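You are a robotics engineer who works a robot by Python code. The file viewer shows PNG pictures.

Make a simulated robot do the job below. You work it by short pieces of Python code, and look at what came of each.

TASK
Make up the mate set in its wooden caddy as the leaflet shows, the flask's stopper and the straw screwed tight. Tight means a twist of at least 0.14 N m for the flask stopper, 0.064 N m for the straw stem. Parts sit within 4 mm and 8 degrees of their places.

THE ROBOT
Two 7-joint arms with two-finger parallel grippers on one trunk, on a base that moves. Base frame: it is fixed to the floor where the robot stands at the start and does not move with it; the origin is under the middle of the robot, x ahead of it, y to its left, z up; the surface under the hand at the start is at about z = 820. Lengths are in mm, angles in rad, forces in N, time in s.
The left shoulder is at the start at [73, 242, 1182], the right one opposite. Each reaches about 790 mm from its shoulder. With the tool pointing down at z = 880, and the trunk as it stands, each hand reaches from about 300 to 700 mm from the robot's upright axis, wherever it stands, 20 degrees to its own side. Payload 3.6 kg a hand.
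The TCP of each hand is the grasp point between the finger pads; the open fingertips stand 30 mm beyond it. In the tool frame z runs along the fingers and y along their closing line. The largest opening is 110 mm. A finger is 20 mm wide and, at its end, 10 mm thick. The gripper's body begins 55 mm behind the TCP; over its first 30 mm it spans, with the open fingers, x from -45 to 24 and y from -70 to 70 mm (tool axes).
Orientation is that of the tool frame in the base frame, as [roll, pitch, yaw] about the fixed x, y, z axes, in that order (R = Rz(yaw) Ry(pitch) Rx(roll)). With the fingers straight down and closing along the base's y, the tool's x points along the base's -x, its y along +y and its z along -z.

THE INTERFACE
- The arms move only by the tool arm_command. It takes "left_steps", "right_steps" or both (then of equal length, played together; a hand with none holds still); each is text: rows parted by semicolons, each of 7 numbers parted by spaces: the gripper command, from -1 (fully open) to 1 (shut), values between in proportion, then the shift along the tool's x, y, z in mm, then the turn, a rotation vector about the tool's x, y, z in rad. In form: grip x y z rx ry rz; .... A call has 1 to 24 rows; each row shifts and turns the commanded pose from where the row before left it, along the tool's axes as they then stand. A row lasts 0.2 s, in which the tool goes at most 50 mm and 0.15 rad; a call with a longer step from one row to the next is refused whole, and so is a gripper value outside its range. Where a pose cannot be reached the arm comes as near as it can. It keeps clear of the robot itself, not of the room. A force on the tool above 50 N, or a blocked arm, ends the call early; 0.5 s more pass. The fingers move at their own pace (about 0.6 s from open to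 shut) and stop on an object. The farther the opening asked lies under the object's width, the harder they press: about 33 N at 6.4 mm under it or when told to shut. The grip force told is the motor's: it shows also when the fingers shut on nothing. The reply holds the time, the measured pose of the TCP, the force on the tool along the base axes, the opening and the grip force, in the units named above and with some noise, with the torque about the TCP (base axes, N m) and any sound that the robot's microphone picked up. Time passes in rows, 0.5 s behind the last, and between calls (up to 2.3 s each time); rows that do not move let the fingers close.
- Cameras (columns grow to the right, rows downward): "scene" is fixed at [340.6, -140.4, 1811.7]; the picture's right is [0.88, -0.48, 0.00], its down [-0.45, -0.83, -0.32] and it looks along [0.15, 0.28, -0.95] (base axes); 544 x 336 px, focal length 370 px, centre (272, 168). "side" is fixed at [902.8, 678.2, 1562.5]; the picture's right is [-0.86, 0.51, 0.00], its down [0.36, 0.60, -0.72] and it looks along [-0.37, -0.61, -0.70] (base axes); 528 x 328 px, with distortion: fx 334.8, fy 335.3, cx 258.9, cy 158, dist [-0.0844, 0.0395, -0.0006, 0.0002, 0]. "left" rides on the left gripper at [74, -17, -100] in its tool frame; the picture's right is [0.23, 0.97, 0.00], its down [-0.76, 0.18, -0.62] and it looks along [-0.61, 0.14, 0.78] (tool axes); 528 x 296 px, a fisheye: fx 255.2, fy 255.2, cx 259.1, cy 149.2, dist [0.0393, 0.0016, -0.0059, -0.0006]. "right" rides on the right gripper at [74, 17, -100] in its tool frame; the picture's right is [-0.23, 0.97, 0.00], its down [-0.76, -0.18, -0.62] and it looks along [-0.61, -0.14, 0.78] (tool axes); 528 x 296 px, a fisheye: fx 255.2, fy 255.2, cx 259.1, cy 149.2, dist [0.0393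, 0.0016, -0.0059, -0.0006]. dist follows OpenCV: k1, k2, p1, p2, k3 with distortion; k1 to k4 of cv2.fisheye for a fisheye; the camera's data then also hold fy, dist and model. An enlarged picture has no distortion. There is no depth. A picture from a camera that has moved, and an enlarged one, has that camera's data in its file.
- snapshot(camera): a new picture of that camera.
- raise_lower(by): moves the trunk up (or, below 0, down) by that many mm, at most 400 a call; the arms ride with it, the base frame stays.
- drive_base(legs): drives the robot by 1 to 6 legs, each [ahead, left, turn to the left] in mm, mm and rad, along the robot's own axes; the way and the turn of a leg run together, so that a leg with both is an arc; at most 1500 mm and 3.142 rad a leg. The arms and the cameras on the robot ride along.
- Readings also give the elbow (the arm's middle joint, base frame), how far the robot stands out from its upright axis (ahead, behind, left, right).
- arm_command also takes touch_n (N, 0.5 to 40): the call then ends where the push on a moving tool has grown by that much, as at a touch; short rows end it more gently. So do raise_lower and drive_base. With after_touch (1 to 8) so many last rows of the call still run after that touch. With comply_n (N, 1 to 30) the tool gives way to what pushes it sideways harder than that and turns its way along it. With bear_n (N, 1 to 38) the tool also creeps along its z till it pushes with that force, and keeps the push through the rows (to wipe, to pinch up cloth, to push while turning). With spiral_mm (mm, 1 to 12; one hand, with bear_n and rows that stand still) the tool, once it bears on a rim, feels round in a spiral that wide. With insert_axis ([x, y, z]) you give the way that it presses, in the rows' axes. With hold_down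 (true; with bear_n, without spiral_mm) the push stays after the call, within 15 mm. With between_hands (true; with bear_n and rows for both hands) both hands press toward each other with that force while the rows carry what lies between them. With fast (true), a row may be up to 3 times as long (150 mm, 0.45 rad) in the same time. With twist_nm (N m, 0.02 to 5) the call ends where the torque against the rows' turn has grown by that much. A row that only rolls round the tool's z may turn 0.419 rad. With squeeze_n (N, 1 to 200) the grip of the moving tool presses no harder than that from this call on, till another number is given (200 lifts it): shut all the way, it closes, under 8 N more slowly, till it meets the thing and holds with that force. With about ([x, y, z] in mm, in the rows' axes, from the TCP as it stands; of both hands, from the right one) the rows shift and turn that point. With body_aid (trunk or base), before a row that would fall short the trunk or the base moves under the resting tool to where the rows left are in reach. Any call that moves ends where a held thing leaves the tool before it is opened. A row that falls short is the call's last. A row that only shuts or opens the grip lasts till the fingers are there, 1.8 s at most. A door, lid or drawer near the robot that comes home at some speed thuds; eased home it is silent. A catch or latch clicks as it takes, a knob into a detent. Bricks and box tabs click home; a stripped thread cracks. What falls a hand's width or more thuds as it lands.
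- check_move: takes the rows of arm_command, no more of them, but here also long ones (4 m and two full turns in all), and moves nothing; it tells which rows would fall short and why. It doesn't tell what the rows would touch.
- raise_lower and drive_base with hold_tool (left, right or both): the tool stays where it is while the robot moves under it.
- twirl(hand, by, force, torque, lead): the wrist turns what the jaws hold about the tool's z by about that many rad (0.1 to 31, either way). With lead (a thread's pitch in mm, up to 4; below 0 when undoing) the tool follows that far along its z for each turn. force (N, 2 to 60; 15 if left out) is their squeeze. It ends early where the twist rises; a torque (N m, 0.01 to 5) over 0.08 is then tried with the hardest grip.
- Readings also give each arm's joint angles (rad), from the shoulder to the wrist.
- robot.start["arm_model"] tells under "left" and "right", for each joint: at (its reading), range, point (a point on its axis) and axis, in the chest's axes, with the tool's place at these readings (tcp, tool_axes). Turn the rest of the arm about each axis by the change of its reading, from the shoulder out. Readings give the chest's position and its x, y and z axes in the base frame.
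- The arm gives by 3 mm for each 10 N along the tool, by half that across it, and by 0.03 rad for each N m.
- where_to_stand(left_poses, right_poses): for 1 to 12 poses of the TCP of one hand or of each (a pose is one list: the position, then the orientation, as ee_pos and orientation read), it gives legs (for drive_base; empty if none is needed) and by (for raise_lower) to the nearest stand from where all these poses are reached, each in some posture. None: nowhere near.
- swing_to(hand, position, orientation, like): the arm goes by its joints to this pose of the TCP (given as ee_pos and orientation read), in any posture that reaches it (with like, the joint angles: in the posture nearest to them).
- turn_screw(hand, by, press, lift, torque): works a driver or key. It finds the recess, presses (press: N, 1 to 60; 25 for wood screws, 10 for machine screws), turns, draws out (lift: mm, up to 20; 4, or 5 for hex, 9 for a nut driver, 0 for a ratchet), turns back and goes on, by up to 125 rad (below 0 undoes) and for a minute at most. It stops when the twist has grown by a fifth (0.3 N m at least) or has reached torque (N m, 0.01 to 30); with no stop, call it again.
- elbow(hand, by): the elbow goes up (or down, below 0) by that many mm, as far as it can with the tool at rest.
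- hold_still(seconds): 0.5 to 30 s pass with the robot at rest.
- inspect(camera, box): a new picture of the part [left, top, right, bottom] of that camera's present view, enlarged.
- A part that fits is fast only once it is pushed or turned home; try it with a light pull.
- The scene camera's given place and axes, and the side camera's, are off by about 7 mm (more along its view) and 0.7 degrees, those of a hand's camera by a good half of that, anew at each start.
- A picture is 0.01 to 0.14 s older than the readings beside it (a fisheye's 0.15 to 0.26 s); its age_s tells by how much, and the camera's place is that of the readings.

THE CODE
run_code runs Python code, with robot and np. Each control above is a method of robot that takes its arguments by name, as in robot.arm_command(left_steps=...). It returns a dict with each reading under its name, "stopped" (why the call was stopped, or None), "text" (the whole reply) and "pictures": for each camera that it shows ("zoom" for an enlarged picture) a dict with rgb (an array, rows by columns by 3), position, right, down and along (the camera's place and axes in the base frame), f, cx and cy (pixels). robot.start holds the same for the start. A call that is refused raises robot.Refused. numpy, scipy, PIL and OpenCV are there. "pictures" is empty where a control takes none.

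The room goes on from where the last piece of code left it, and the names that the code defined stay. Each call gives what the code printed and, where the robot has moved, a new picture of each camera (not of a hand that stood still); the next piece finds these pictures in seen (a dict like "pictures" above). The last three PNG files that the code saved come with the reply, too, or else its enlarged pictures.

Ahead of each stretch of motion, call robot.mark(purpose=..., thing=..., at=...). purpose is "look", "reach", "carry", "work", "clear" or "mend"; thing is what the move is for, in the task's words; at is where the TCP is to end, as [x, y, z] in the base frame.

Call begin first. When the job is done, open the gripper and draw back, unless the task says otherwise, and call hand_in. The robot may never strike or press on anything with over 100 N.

Request:
begin()

```text
The code runs in /workdir/runs/start0.
t: 0.0
left_ee_pos: [347.0, 279.8, 1082.8]
left_orientation: [3.14, 0.001, 3.14]
left_wrist_force: [-0.4, 0.7, -0.3]
left_moment: [0.03, 0.01, 0.0]
left_width: 109.9
left_grasp_force: 0.0
left_joint angles: [-0.131, 2.264, 0.408, 2.335, 2.494, -1.372, 1.285]
left_elbow: [158.6, 473.9, 1374.8]
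right_ee_pos: [409.8, -41.2, 1073.2]
right_orientation: [3.14, -0.003, -3.141]
right_wrist_force: [0.1, 0.1, 0.3]
right_moment: [0.01, -0.02, -0.01]
right_width: 109.9
right_grasp_force: 0.0
right_joint angles: [2.089, 0.363, -1.716, 1.892, -1.787, 1.754, -2.199]
right_elbow: [359.0, -324.7, 1285.6]
trunk travel left (down, up): [-298.0, 465.0]
robot x, y, heading: [2.2, -5.1, 0.002]
stands out: [469.0, 270.0, 551.0, 384.0]
chest position: [54.4, -0.5, 1185.1]
chest axes: [[0.9888, 0.0, -0.1494], [0.0, 1.0, -0.0001], [0.1494, 0.0001, 0.9888]]
at 0 s; pictures: scene, right, left, side
```

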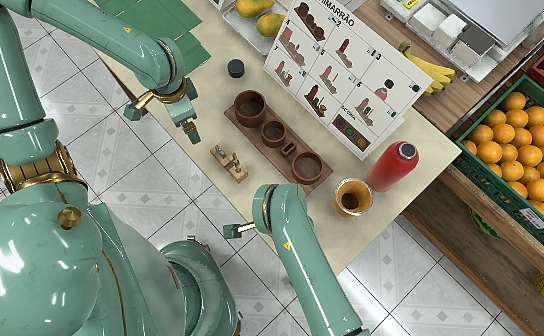

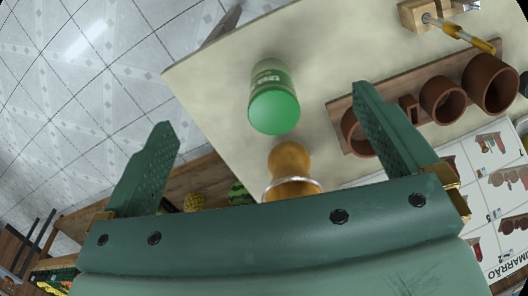

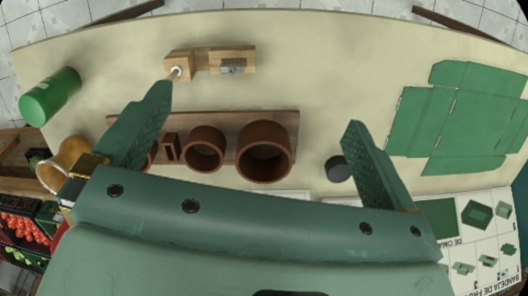

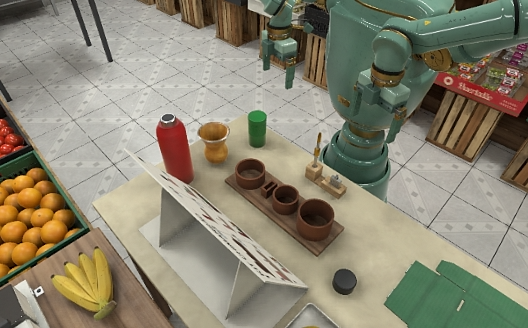

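```python
from PIL import Image
import json
def save(p,name,scale=1):
    im=Image.fromarray(np.asarray(p['rgb']).astype(np.uint8))
    if scale!=1: im=im.resize((int(im.width*scale),int(im.height*scale)),Image.LANCZOS)
    im.save(name)
print(robot.start.keys())
r=robot.inspect(camera='scene',box=[255,0,440,165])
z=r['pictures']['zoom']; print({k:(v if k!='rgb' else v.shape) for k,v in z.items()})
print(r['text'])
print(robot.start['arm_model'])
```

```text
dict_keys(['stopped', 'text', 't', 'left_ee_pos', 'left_orientation', 'left_wrist_force', 'left_moment', 'left_width', 'left_grasp_force', 'left_joint angles', 'left_elbow', 'right_ee_pos', 'right_orientation', 'right_wrist_force', 'right_moment', 'right_width', 'right_grasp_force', 'right_joint angles', 'right_elbow', 'trunk travel left (down, up)', 'robot x, y, heading', 'stands out', 'chest position', 'chest axes', 'pictures', 'arm_model'])
{'position': array([ 340.6, -140.4, 1811.7]), 'right': array([ 0.878 , -0.4786,  0.    ]), 'down': array([-0.4534, -0.8317, -0.3204]), 'along': array([ 0.1533,  0.2813, -0.9473]), 'f': 754.4, 'cx': 118.3, 'cy': 342.1, 'age_s': 0.136, 'rgb': (336, 544, 3)}
2.04 times; it has an f, cx and cy of its own
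{'left': {'at': [-0.13177, 2.26299, 0.40771, 2.33543, 2.49477, -1.37218, 1.28386], 'range': [[-1.15192, 2.96706], [-0.40143, 2.56563], [-2.56563, 2.56563], [0.03491, 2.51327], [-2.86234, 2.86234], [-2.86234, 2.86234], [-3.00197, 3.00197]], 'point': [[19.4, 173.5, 0.2], [19.4, 241.6, 0.2], [27.2, 313.6, 59.5], [73.2, 474.4, 203.0], [151.9, 419.5, 191.8], [274.9, 279.4, 131.7], [283.2, 279.3, 77.4]], 'axis': [[0.0, -1.0, -0.0001], [0.9914, 0.0, -0.1309], [-0.0835, -0.7697, -0.6329], [0.3006, 0.586, -0.7525], [-0.6278, 0.7155, 0.3064], [-0.8964, -0.2455, 0.369], [-0.1512, 0.0005, 0.9885]], 'slides': [False, False, False, False, False, False, False], 'tcp': [303.6, 279.3, -56.1], 'tool_axes': [[-0.9885, -0.0007, -0.1512], [-0.0006, 1.0, -0.0006], [0.1512, -0.0005, -0.9885]]}, 'right': {'at': [2.08916, 0.3639, -1.71601, 1.89106, -1.78652, 1.75388, -2.19999], 'range': [[-1.15192, 2.96706], [-0.40143, 2.56563], [-2.56563, 2.56563], [0.03491, 2.51327], [-2.86234, 2.86234], [-2.86234, 2.86234], [-3.00197, 3.00197]], 'point': [[19.4, -173.8, 0.2], [19.4, -241.8, 0.2], [95.4, -275.2, 43.5], [283.6, -325.9, 146.2], [319.0, -236.1, 150.3], [339.1, -42.2, 130.9], [347.3, -42.2, 76.5]], 'axis': [[0.0, -1.0, -0.0001], [0.4959, 0.0001, -0.8684], [0.8115, -0.3559, 0.4634], [-0.446, 0.1351, 0.8848], [0.1028, 0.9897, -0.0993], [-0.6179, 0.5094, -0.5989], [0.149, 0.0002, -0.9888]], 'slides': [False, False, False, False, False, False, False], 'tcp': [367.4, -42.2, -57.0], 'tool_axes': [[-0.9888, -0.0003, -0.149], [-0.0003, 1.0, 0.0001], [0.149, 0.0002, -0.9888]]}}
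at 0 s; pictures: 002_zoom.png
```

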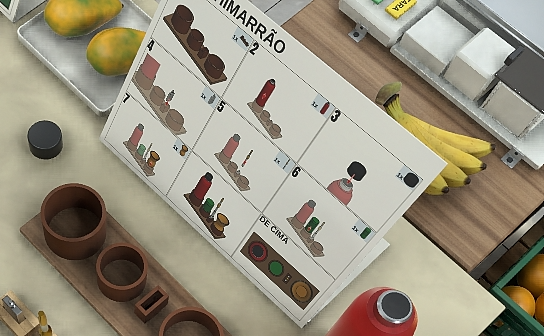

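```python
import cv2
def zoom(cam,box):
    return robot.inspect(camera=cam,box=box)['pictures']['zoom']
def rot(p,ang,scale=1.0,size=None):
    im=Image.fromarray(p['rgb'].astype(np.uint8))
    im=im.resize((int(im.width*scale),int(im.height*scale)),Image.LANCZOS).rotate(ang,resample=Image.BICUBIC,expand=True)
    return im
# super-res mosaic of the scene camera
def mosaic(cam,box,base,s=6):
    W,H=base['rgb'].shape[1],base['rgb'].shape[0]
    w,h=W/s,H/s
    x0,y0,x1,y1=box
    out=np.zeros((int((y1-y0)*s),int((x1-x0)*s),3),np.float32);wt=np.zeros(out.shape[:2],np.float32)
    f=base['f']*s; cx=(base['cx']-x0)*s; cy=(base['cy']-y0)*s
    K=np.array([[f,0,cx],[0,f,cy],[0,0,1]])
    R0=np.array([base['right'],base['down'],base['along']])
    nx=int(np.ceil((x1-x0)/(w*0.9)));ny=int(np.ceil((y1-y0)/(h*0.9)))
    for xa in np.linspace(x0,max(x0,x1-w),nx):
        for ya in np.linspace(y0,max(y0,y1-h),ny):
            xa=min(xa,W-w);ya=min(ya,H-h)
            z=zoom(cam,[float(xa),float(ya),float(xa+w),float(ya+h)])
            Kz=np.array([[z['f'],0,z['cx']],[0,z['f'],z['cy']],[0,0,1]])
            Rz=np.array([z['right'],z['down'],z['along']])
            Hm=K@R0@np.linalg.inv(Rz)@np.linalg.inv(Kz)
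            out+=cv2.warpPerspective(z['rgb'].astype(np.float32),Hm,(out.shape[1],out.shape[0]))
            wt+=cv2.warpPerspective(np.ones(z['rgb'].shape[:2],np.float32),Hm,(out.shape[1],out.shape[0]))
    out=out/np.maximum(wt,1e-3)[...,None]
    d={k:base[k] for k in ['position','right','down','along']}
    d.update(rgb=np.clip(out,0,255).astype(np.uint8),f=f,cx=cx,cy=cy)
    return d
S0=robot.start['pictures']
for c in S0: print(c,{k:(v if k!='rgb' else v.shape) for k,v in S0[c].items()})
ML=mosaic('scene',[255,0,440,165],S0['scene'])
save(ML,'leaf.png')
```

```text
scene {'position': array([ 340.6, -140.4, 1811.7]), 'right': array([ 0.878 , -0.4786,  0.    ]), 'down': array([-0.4534, -0.8317, -0.3204]), 'along': array([ 0.1533,  0.2813, -0.9473]), 'f': 370.5, 'cx': 272.0, 'cy': 168.0, 'age_s': 0.136, 'rgb': (336, 544, 3)}
right {'position': array([ 336.7,  -24. , 1174.8]), 'right': array([ 0.2256,  0.9742, -0.    ]), 'down': array([ 0.7625, -0.1765,  0.6224]), 'along': array([ 0.6063, -0.1404, -0.7827]), 'f': 255.2, 'cx': 259.1, 'cy': 149.2, 'fy': 255.2, 'dist': array([ 0.0393,  0.0016, -0.0059, -0.0006]), 'model': 'fisheye', 'age_s': 0.21, 'rgb': (296, 528, 3)}
left {'position': array([ 272.8,  262.1, 1183.3]), 'right': array([-0.2276,  0.9738, -0.0021]), 'down': array([0.7606, 0.1792, 0.6239]), 'along': array([ 0.6079,  0.1404, -0.7814]), 'f': 255.2, 'cx': 259.1, 'cy': 149.2, 'fy': 255.2, 'dist': array([ 0.0393,  0.0016, -0.0059, -0.0006]), 'model': 'fisheye', 'age_s': 0.177, 'rgb': (296, 528, 3)}
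side {'position': array([ 902.8,  678.2, 1562.5]), 'right': array([-0.8597,  0.5108,  0.    ]), 'down': array([ 0.3569,  0.6007, -0.7154]), 'along': array([-0.3654, -0.615 , -0.6987]), 'f': 334.8, 'cx': 258.9, 'cy': 158.0, 'fy': 335.3, 'dist': array([-0.0844,  0.0395, -0.0006,  0.0002,  0.    ]), 'model': 'radial', 'age_s': 0.113, 'rgb': (328, 528, 3)}
at 0 s; pictures: leaf.png
```

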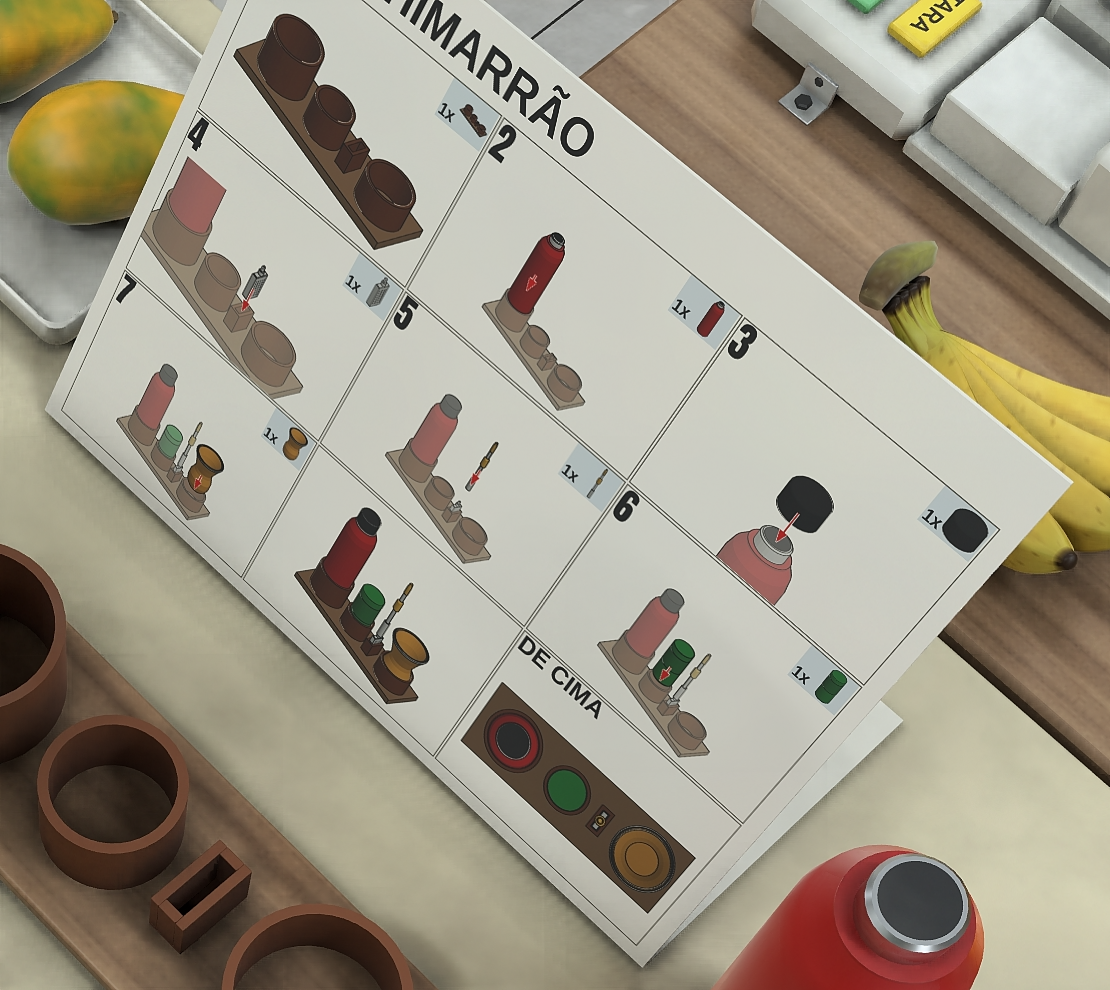

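```python
src=np.float32([[198,112],[862,683],[637,945],[62,409]])
dst=np.float32([[0,450],[1650,450],[1650,1300],[0,1300]])
Hh=cv2.getPerspectiveTransform(src,dst)
Image.fromarray(cv2.warpPerspective(ML['rgb'],Hh,(1650,1320),flags=cv2.INTER_CUBIC)).save('leafr.png')
MS=mosaic('scene',[195,50,430,225],S0['scene'])
save(MS,'ms.png')
MD=mosaic('side',[145,100,370,300],S0['side'])
save(MD,'md.png')
```

```text
at 0 s; pictures: leafr.png, ms.png, md.png
```

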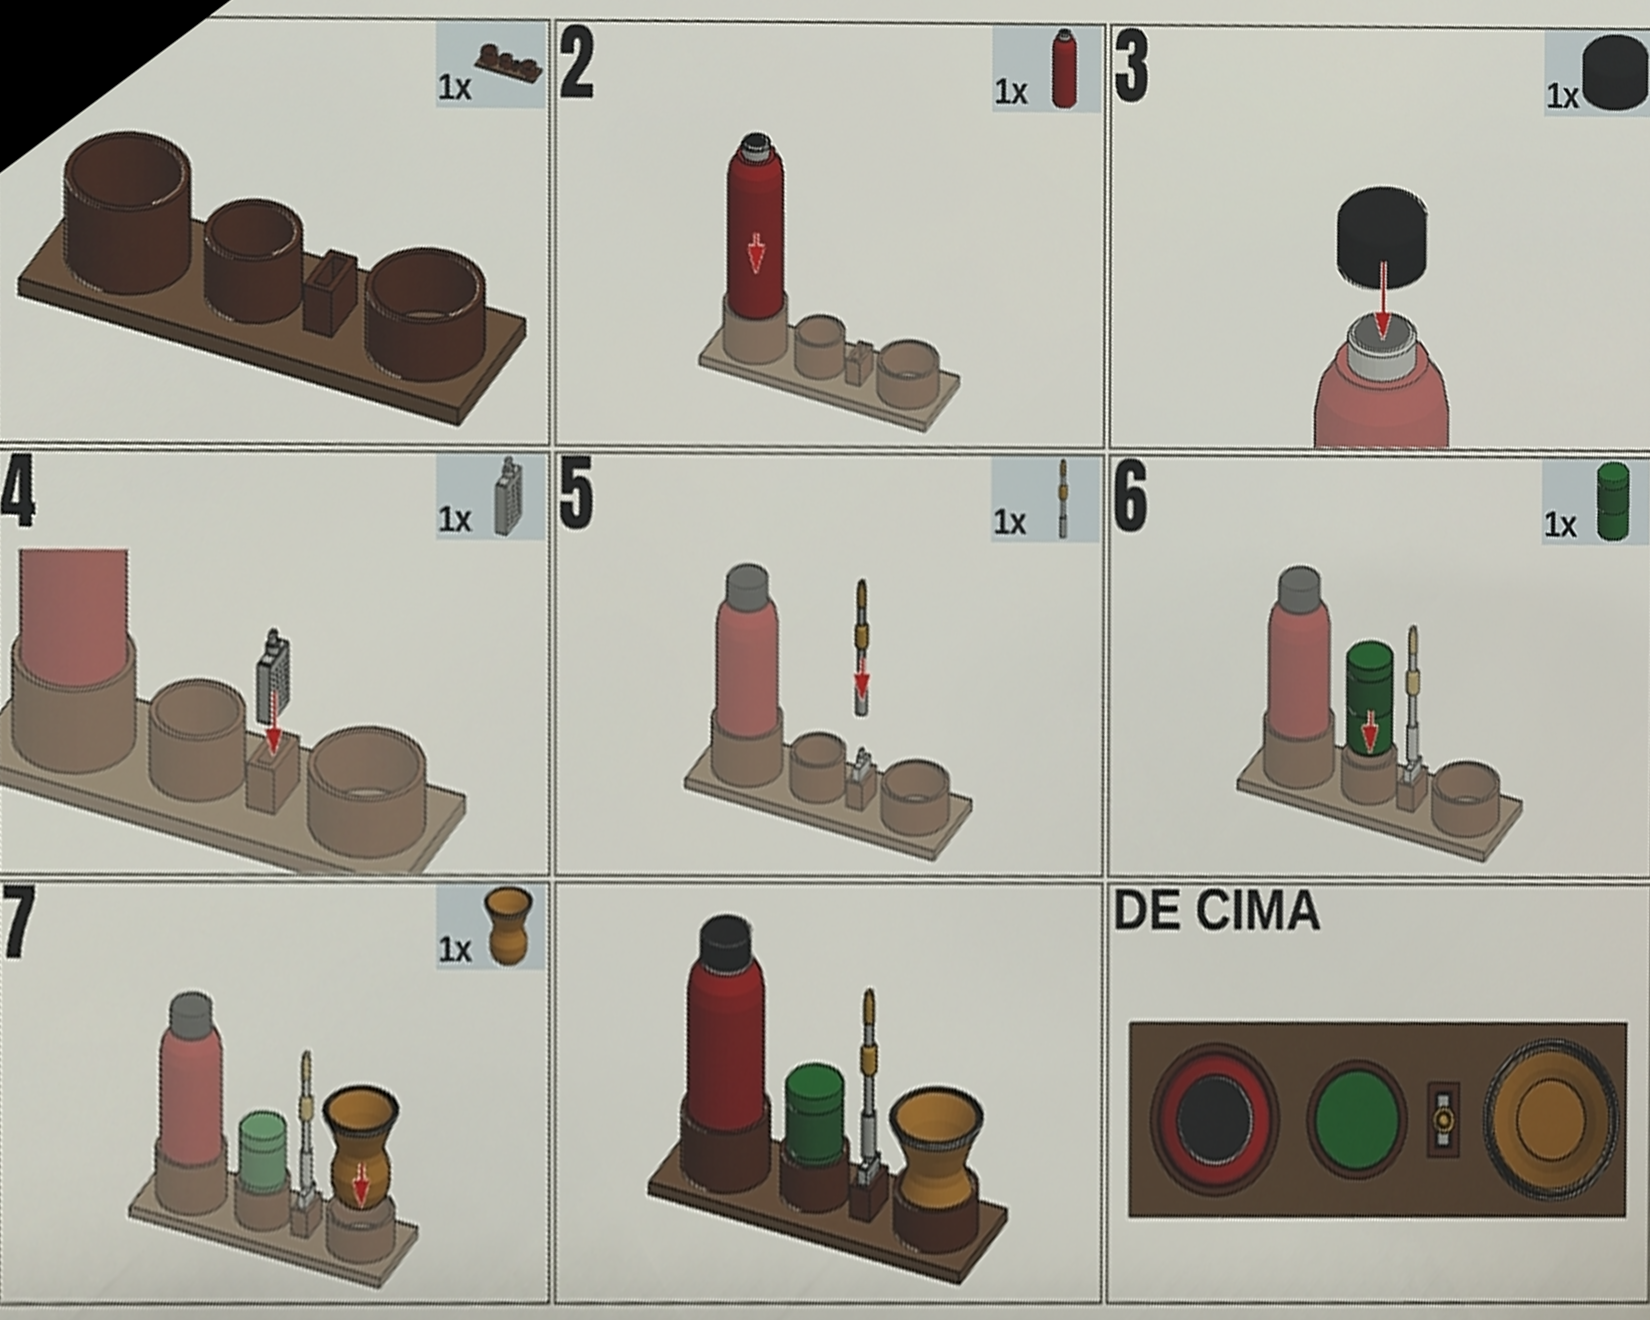

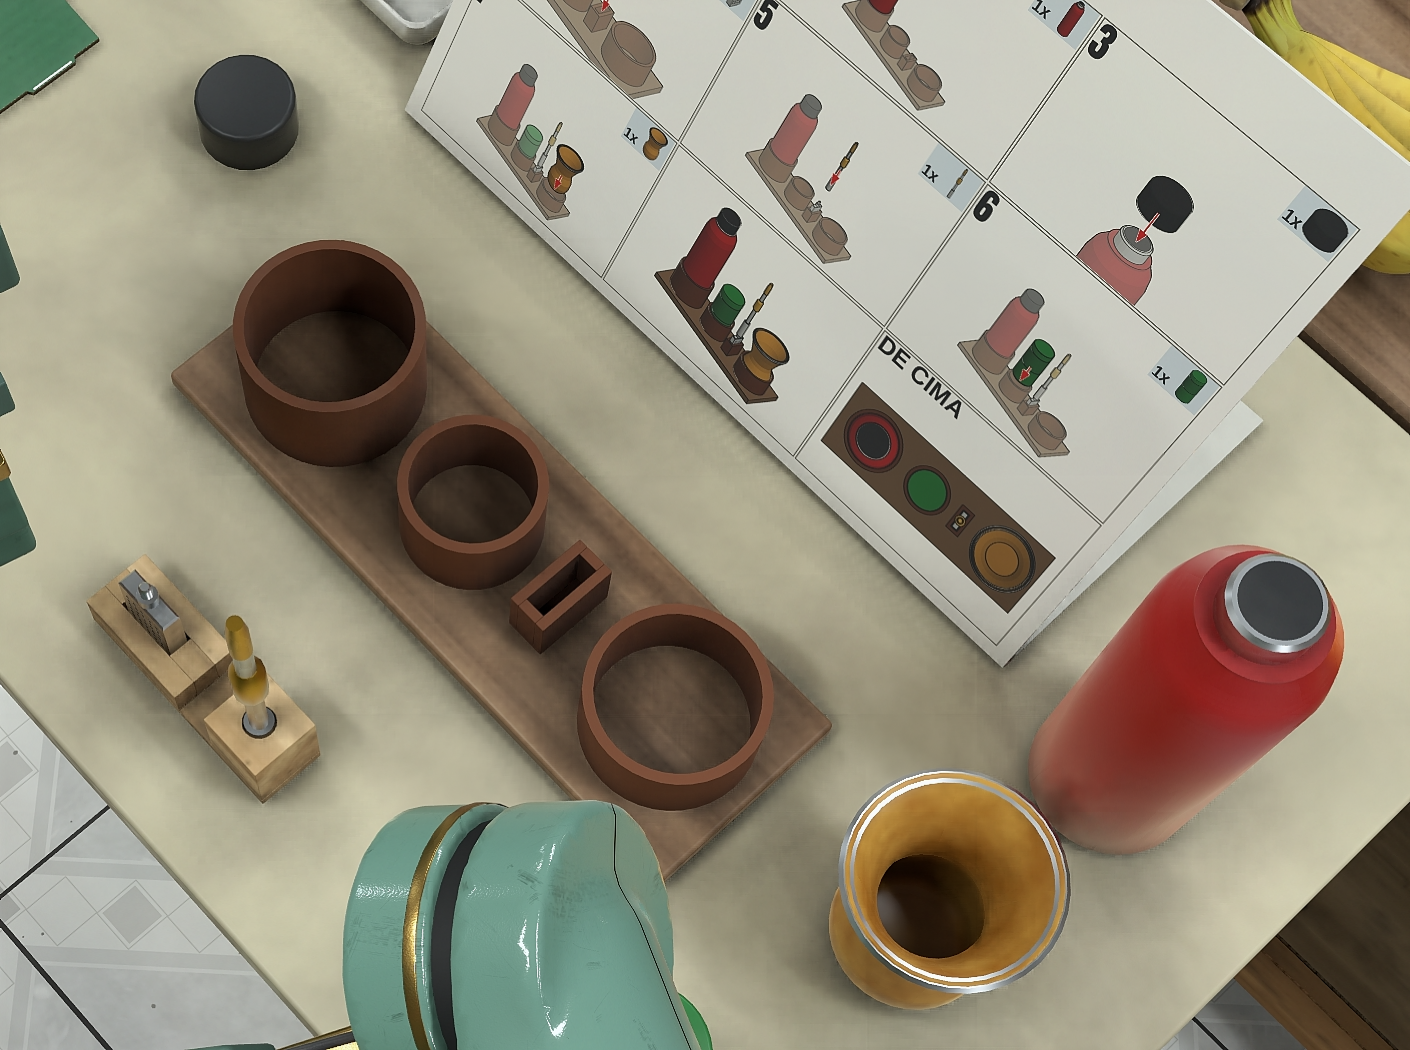

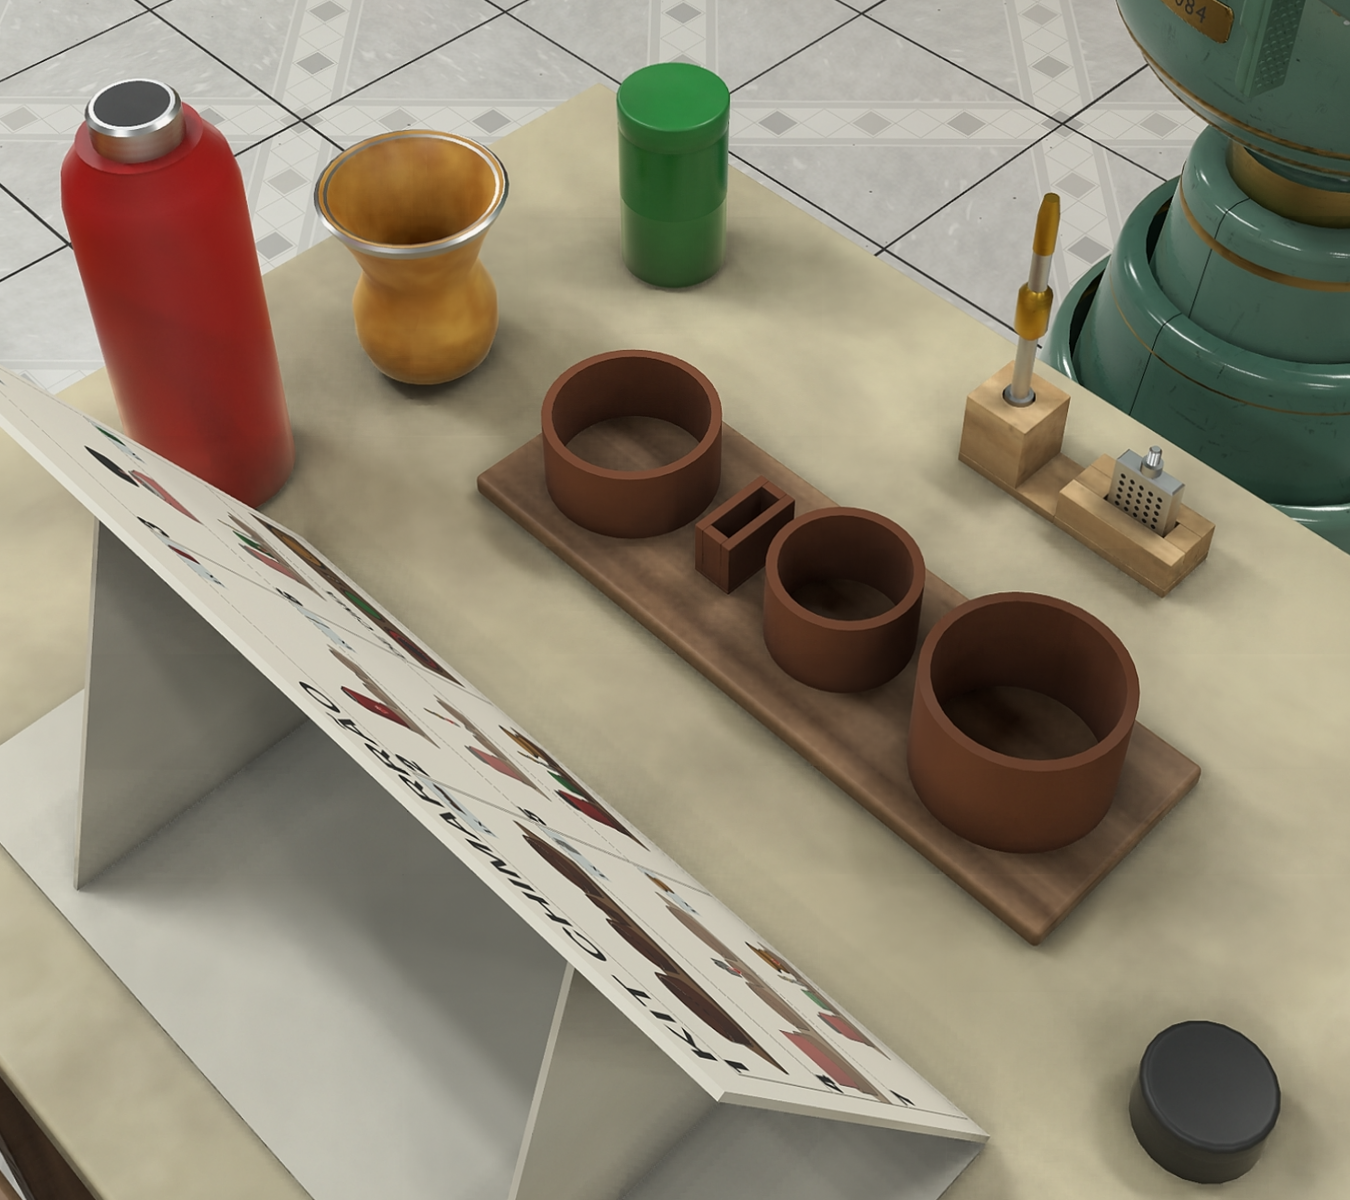

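```python
def Rc(p): return np.array([p['right'],p['down'],p['along']],float)
def proj(p,X):
    X=np.atleast_2d(np.array(X,float))
    c=(X-p['position'])@Rc(p).T
    m=p.get('model')
    if m=='fisheye':
        r=np.hypot(c[:,0],c[:,1]);th=np.arctan2(r,c[:,2]);k=p['dist']
        td=th*(1+k[0]*th**2+k[1]*th**4+k[2]*th**6+k[3]*th**8)
        x=c[:,0]/np.maximum(r,1e-9)*td;y=c[:,1]/np.maximum(r,1e-9)*td
    else:
        x=c[:,0]/c[:,2];y=c[:,1]/c[:,2]
        if m=='radial':
            k=p['dist'];r2=x*x+y*y;g=1+k[0]*r2+k[1]*r2**2+k[4]*r2**3
            x,y=x*g+2*k[2]*x*y+k[3]*(r2+2*x*x),y*g+k[2]*(r2+2*y*y)+2*k[3]*x*y
    return np.stack([p['f']*x+p['cx'],p.get('fy',p['f'])*y+p['cy']],1)
def ray(p,uv):
    d=np.linalg.solve(Rc(p),np.array([(uv[0]-p['cx'])/p['f'],(uv[1]-p['cy'])/p['f'],1.]))
    return np.array(p['position'],float),d/np.linalg.norm(d)
def onz(p,uv,z):
    o,d=ray(p,uv);return o+d*(z-o[2])/d[2]
def tri(*obs):
    A=np.zeros((3,3));b=np.zeros(3);rs=[ray(p,uv) for p,uv in obs]
    for o,d in rs:
        M=np.eye(3)-np.outer(d,d);A+=M;b+=M@o
    X=np.linalg.solve(A,b)
    return X.round(1),[round(float(np.linalg.norm(np.cross(X-o,d))),1) for o,d in rs]
def vview(cam,base,target,f,size=(1200,900),up=None,s=None):
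    """virtual pinhole picture aimed at target, built from enlargements"""
    W,H=base['rgb'].shape[1],base['rgb'].shape[0]
    al=np.array(target,float)-base['position'];al/=np.linalg.norm(al)
    if up is None: up=-np.array(base['down'])
    rt=np.cross(al,up);rt/=np.linalg.norm(rt);dn=np.cross(al,rt)
    d=dict(position=np.array(base['position'],float),right=rt,down=dn,along=al,f=f,cx=size[0]/2,cy=size[1]/2)
    K=np.array([[f,0,d['cx']],[0,f,d['cy']],[0,0,1]]);R0=Rc(d)
    if s is None: s=float(np.clip(f/base['f'],1.5,6))
    w,h=W/s,H/s
    out=np.zeros((size[1],size[0],3),np.float32);wt=np.zeros(out.shape[:2],np.float32)
    pts=np.array([sum(ray(d,(u,v))[i]*[1,300][i] for i in (0,1)) for u in np.linspace(0,size[0],9) for v in np.linspace(0,size[1],9)])
    q=proj(base,pts);x0,y0=np.maximum(q.min(0),0);x1,y1=np.minimum(q.max(0),[W,H])
    nx=int(np.ceil(max(x1-x0-w,0)/(w*0.7)))+1;ny=int(np.ceil(max(y1-y0-h,0)/(h*0.65)))+1
    ps=[]
    for xa in np.linspace(x0,max(x0,x1-w),nx):
        for ya in np.linspace(y0,max(y0,y1-h),ny):
            xa=min(xa,W-w);ya=min(ya,H-h)
            z=zoom(cam,[float(xa),float(ya),float(xa+w),float(ya+h)])
            ps.append(z['position'])
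            Kz=np.array([[z['f'],0,z['cx']],[0,z['f'],z['cy']],[0,0,1]])
            Hm=K@R0@np.linalg.inv(Rc(z))@np.linalg.inv(Kz)
            mk=(z['rgb'].max(2)>0).astype(np.float32)
            hh,ww=mk.shape
            wgt=np.outer(np.hanning(hh+2)[1:-1],np.hanning(ww+2)[1:-1]).astype(np.float32)**2+1e-6
            out+=cv2.warpPerspective(z['rgb'].astype(np.float32)*wgt[...,None],Hm,size)
            wt+=cv2.warpPerspective(wgt,Hm,size)
    d['rgb']=np.clip(out/np.maximum(wt,1e-9)[...,None],0,255).astype(np.uint8)
    d['position']=np.mean(ps,0)
    return d
z=zoom('left',[160,40,260,100]);print({k:(v if k!='rgb' else v.shape) for k,v in z.items()})
print('ring big',tri((MS,(330,325)),(MD,(1027,681))))
print('ring mid',tri((MS,(473,484)),(MD,(845,568))))
print('ring gourd',tri((MS,(678,694)),(MD,(631,415))))
print('slot',tri((MS,(560,585)),(MD,(745,511))))
print('flask top',tri((MS,(1278,601)),(MD,(133,105))))
print('gourd top',tri((MS,(956,880)),(MD,(411,190))))
print('stopper top',tri((MS,(245,100)),(MD,(1210,1085))))
print('stem top',tri((MS,(235,620)),(MD,(1052,196))))
print('filter top',tri((MS,(146,588)),(MD,(1155,450))))
print('leaflet corner',tri((MS,(406,110)),(MD,(988,1135))))
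print('caddy corner',tri((MS,(172,376)),(MD,(1199,770))),tri((MS,(830,724)),(MD,(479,479))))
VL=vview('left',S0['left'],[430,160,850],1100,(1500,1100),up=[1,0,0.3])
save(VL,'vl.png')
VR=vview('right',S0['right'],[430,60,850],800,(1500,1100),up=[1,0,0.3])
save(VR,'vr.png')
```

```text
{'position': array([ 272.8,  262.1, 1183.3]), 'right': array([-0.2276,  0.9738, -0.0021]), 'down': array([0.7606, 0.1792, 0.6239]), 'along': array([ 0.6079,  0.1404, -0.7814]), 'f': 1212.9, 'cx': 523.0, 'cy': 670.1, 'age_s': 0.177, 'rgb': (528, 528, 3)}
ring big (array([527.6, 326.7, 889.3]), [2.1, 2.1])
ring mid (array([550.8, 229.7, 874.7]), [2.3, 2.3])
ring gourd (array([583.5,  97.2, 870.4]), [2.7, 2.7])
slot (array([564.8, 170.6, 862.6]), [3.0, 3.0])
flask top (array([ 753.9,  -21.4, 1043. ]), [2.9, 2.9])
gourd top (array([627.7, -41.3, 928.9]), [2.7, 2.7])
stopper top (array([557.5, 484. , 843.7]), [1.6, 1.6])
stem top (array([413.7, 177. , 991.5]), [1.9, 1.9])
filter top (array([395. , 251. , 885.2]), [2.0, 2.0])
leaflet corner (array([632.6, 451.4, 824.1]), [2.1, 2.1])
caddy corner (array([458.7, 369.8, 828.1]), [2.2, 2.2]) (array([649.4,  61.3, 827.8]), [3.0, 3.0])
at 0 s; pictures: vl.png, vr.png
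```

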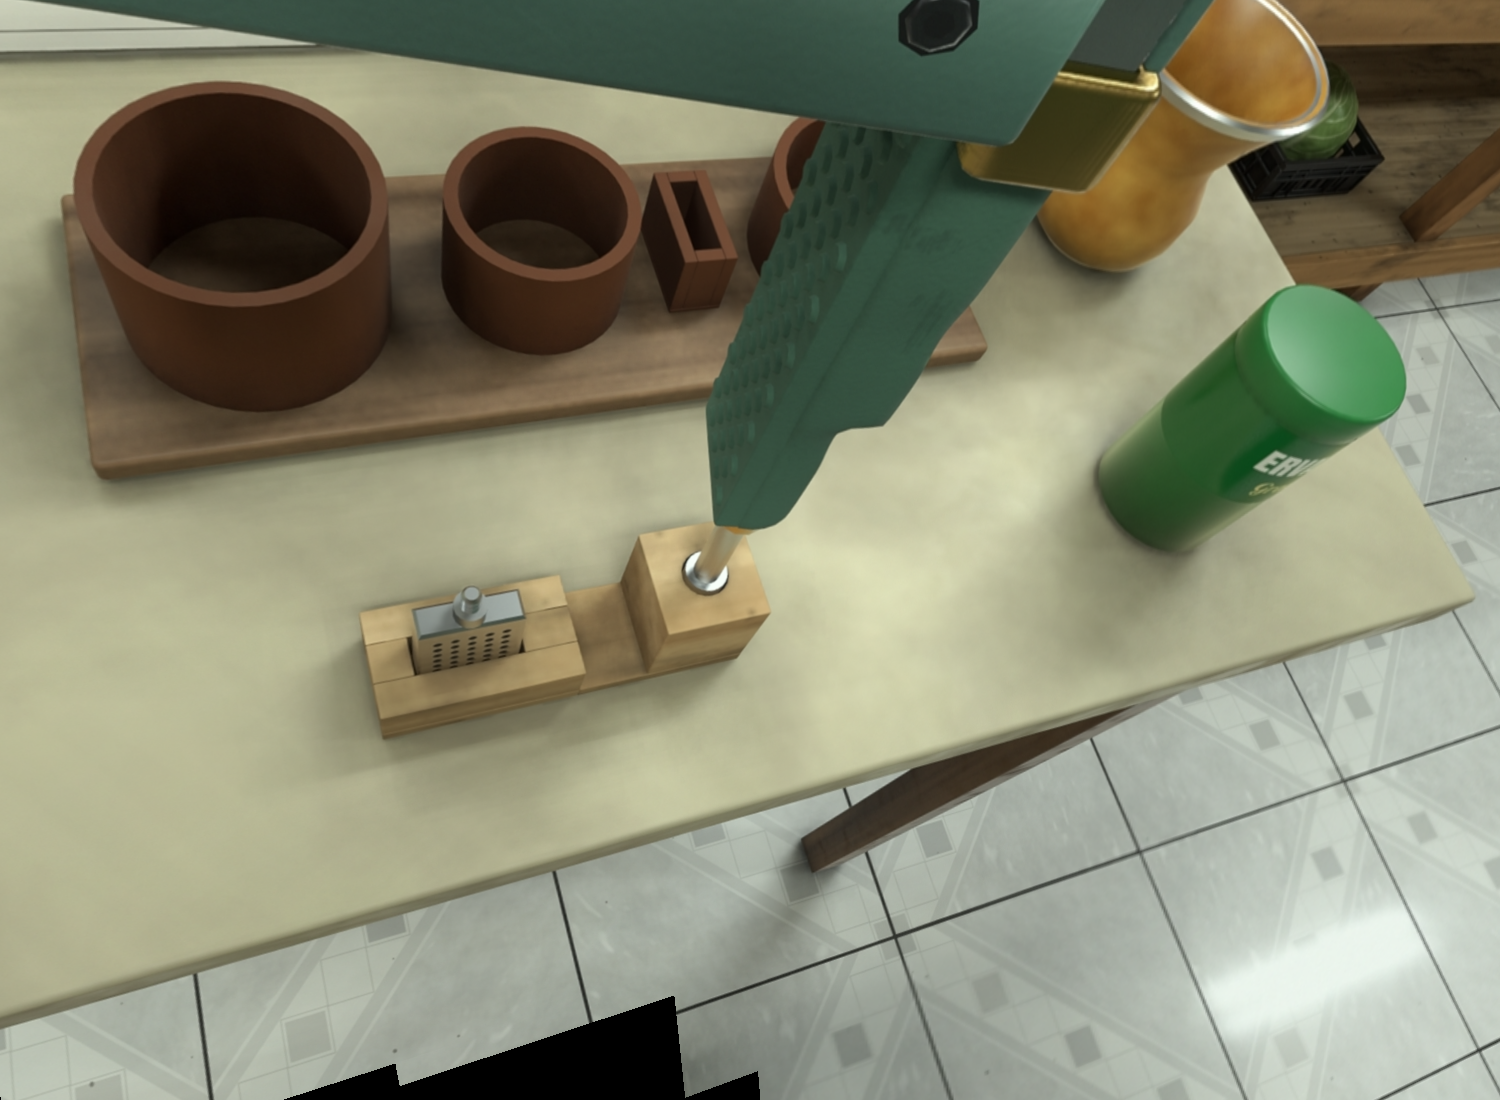

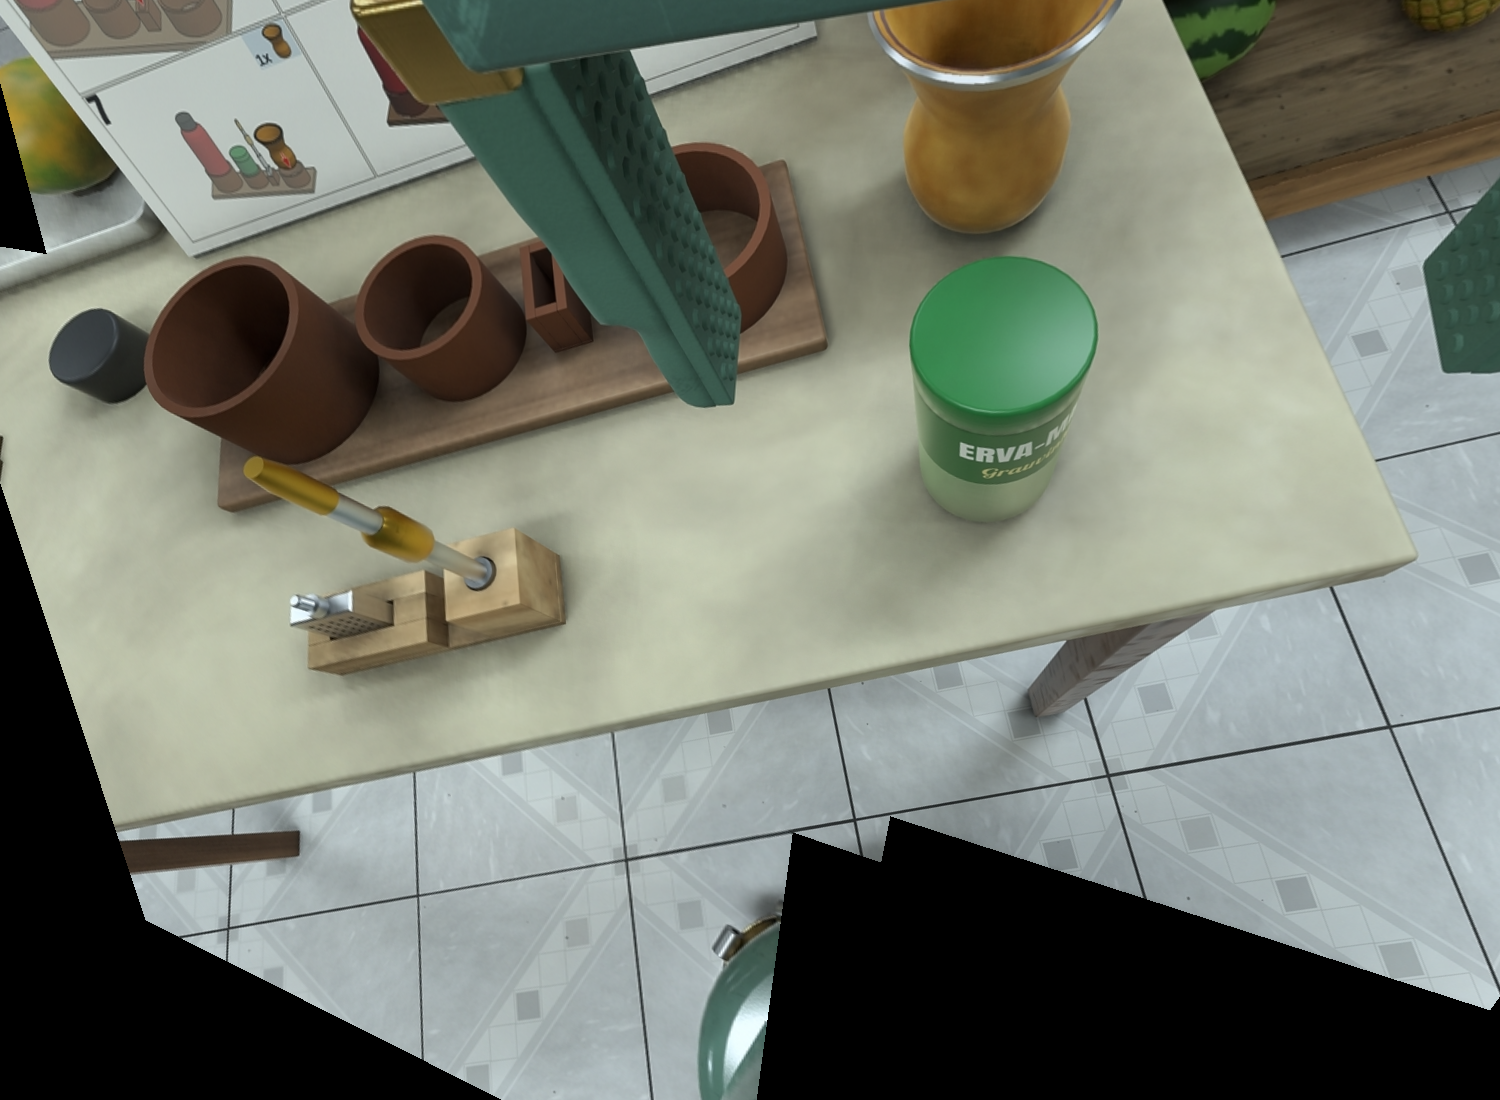

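```python
HD=mosaic('side',[245,0,460,140],S0['side']); save(HD,'hd.png')
HS=mosaic('scene',[105,20,220,150],S0['scene']); save(HS,'hs.png')
FL=vview('left',S0['left'],np.array(robot.start['left_ee_pos'])+[0,0,-10],1100,(1500,900))
FR=vview('right',S0['right'],np.array(robot.start['right_ee_pos'])+[0,0,-10],1100,(1500,900))
Image.fromarray(np.vstack([FL['rgb'],FR['rgb']])).save('f.png')
```

```text
at 0 s; pictures: hd.png, hs.png, f.png
```

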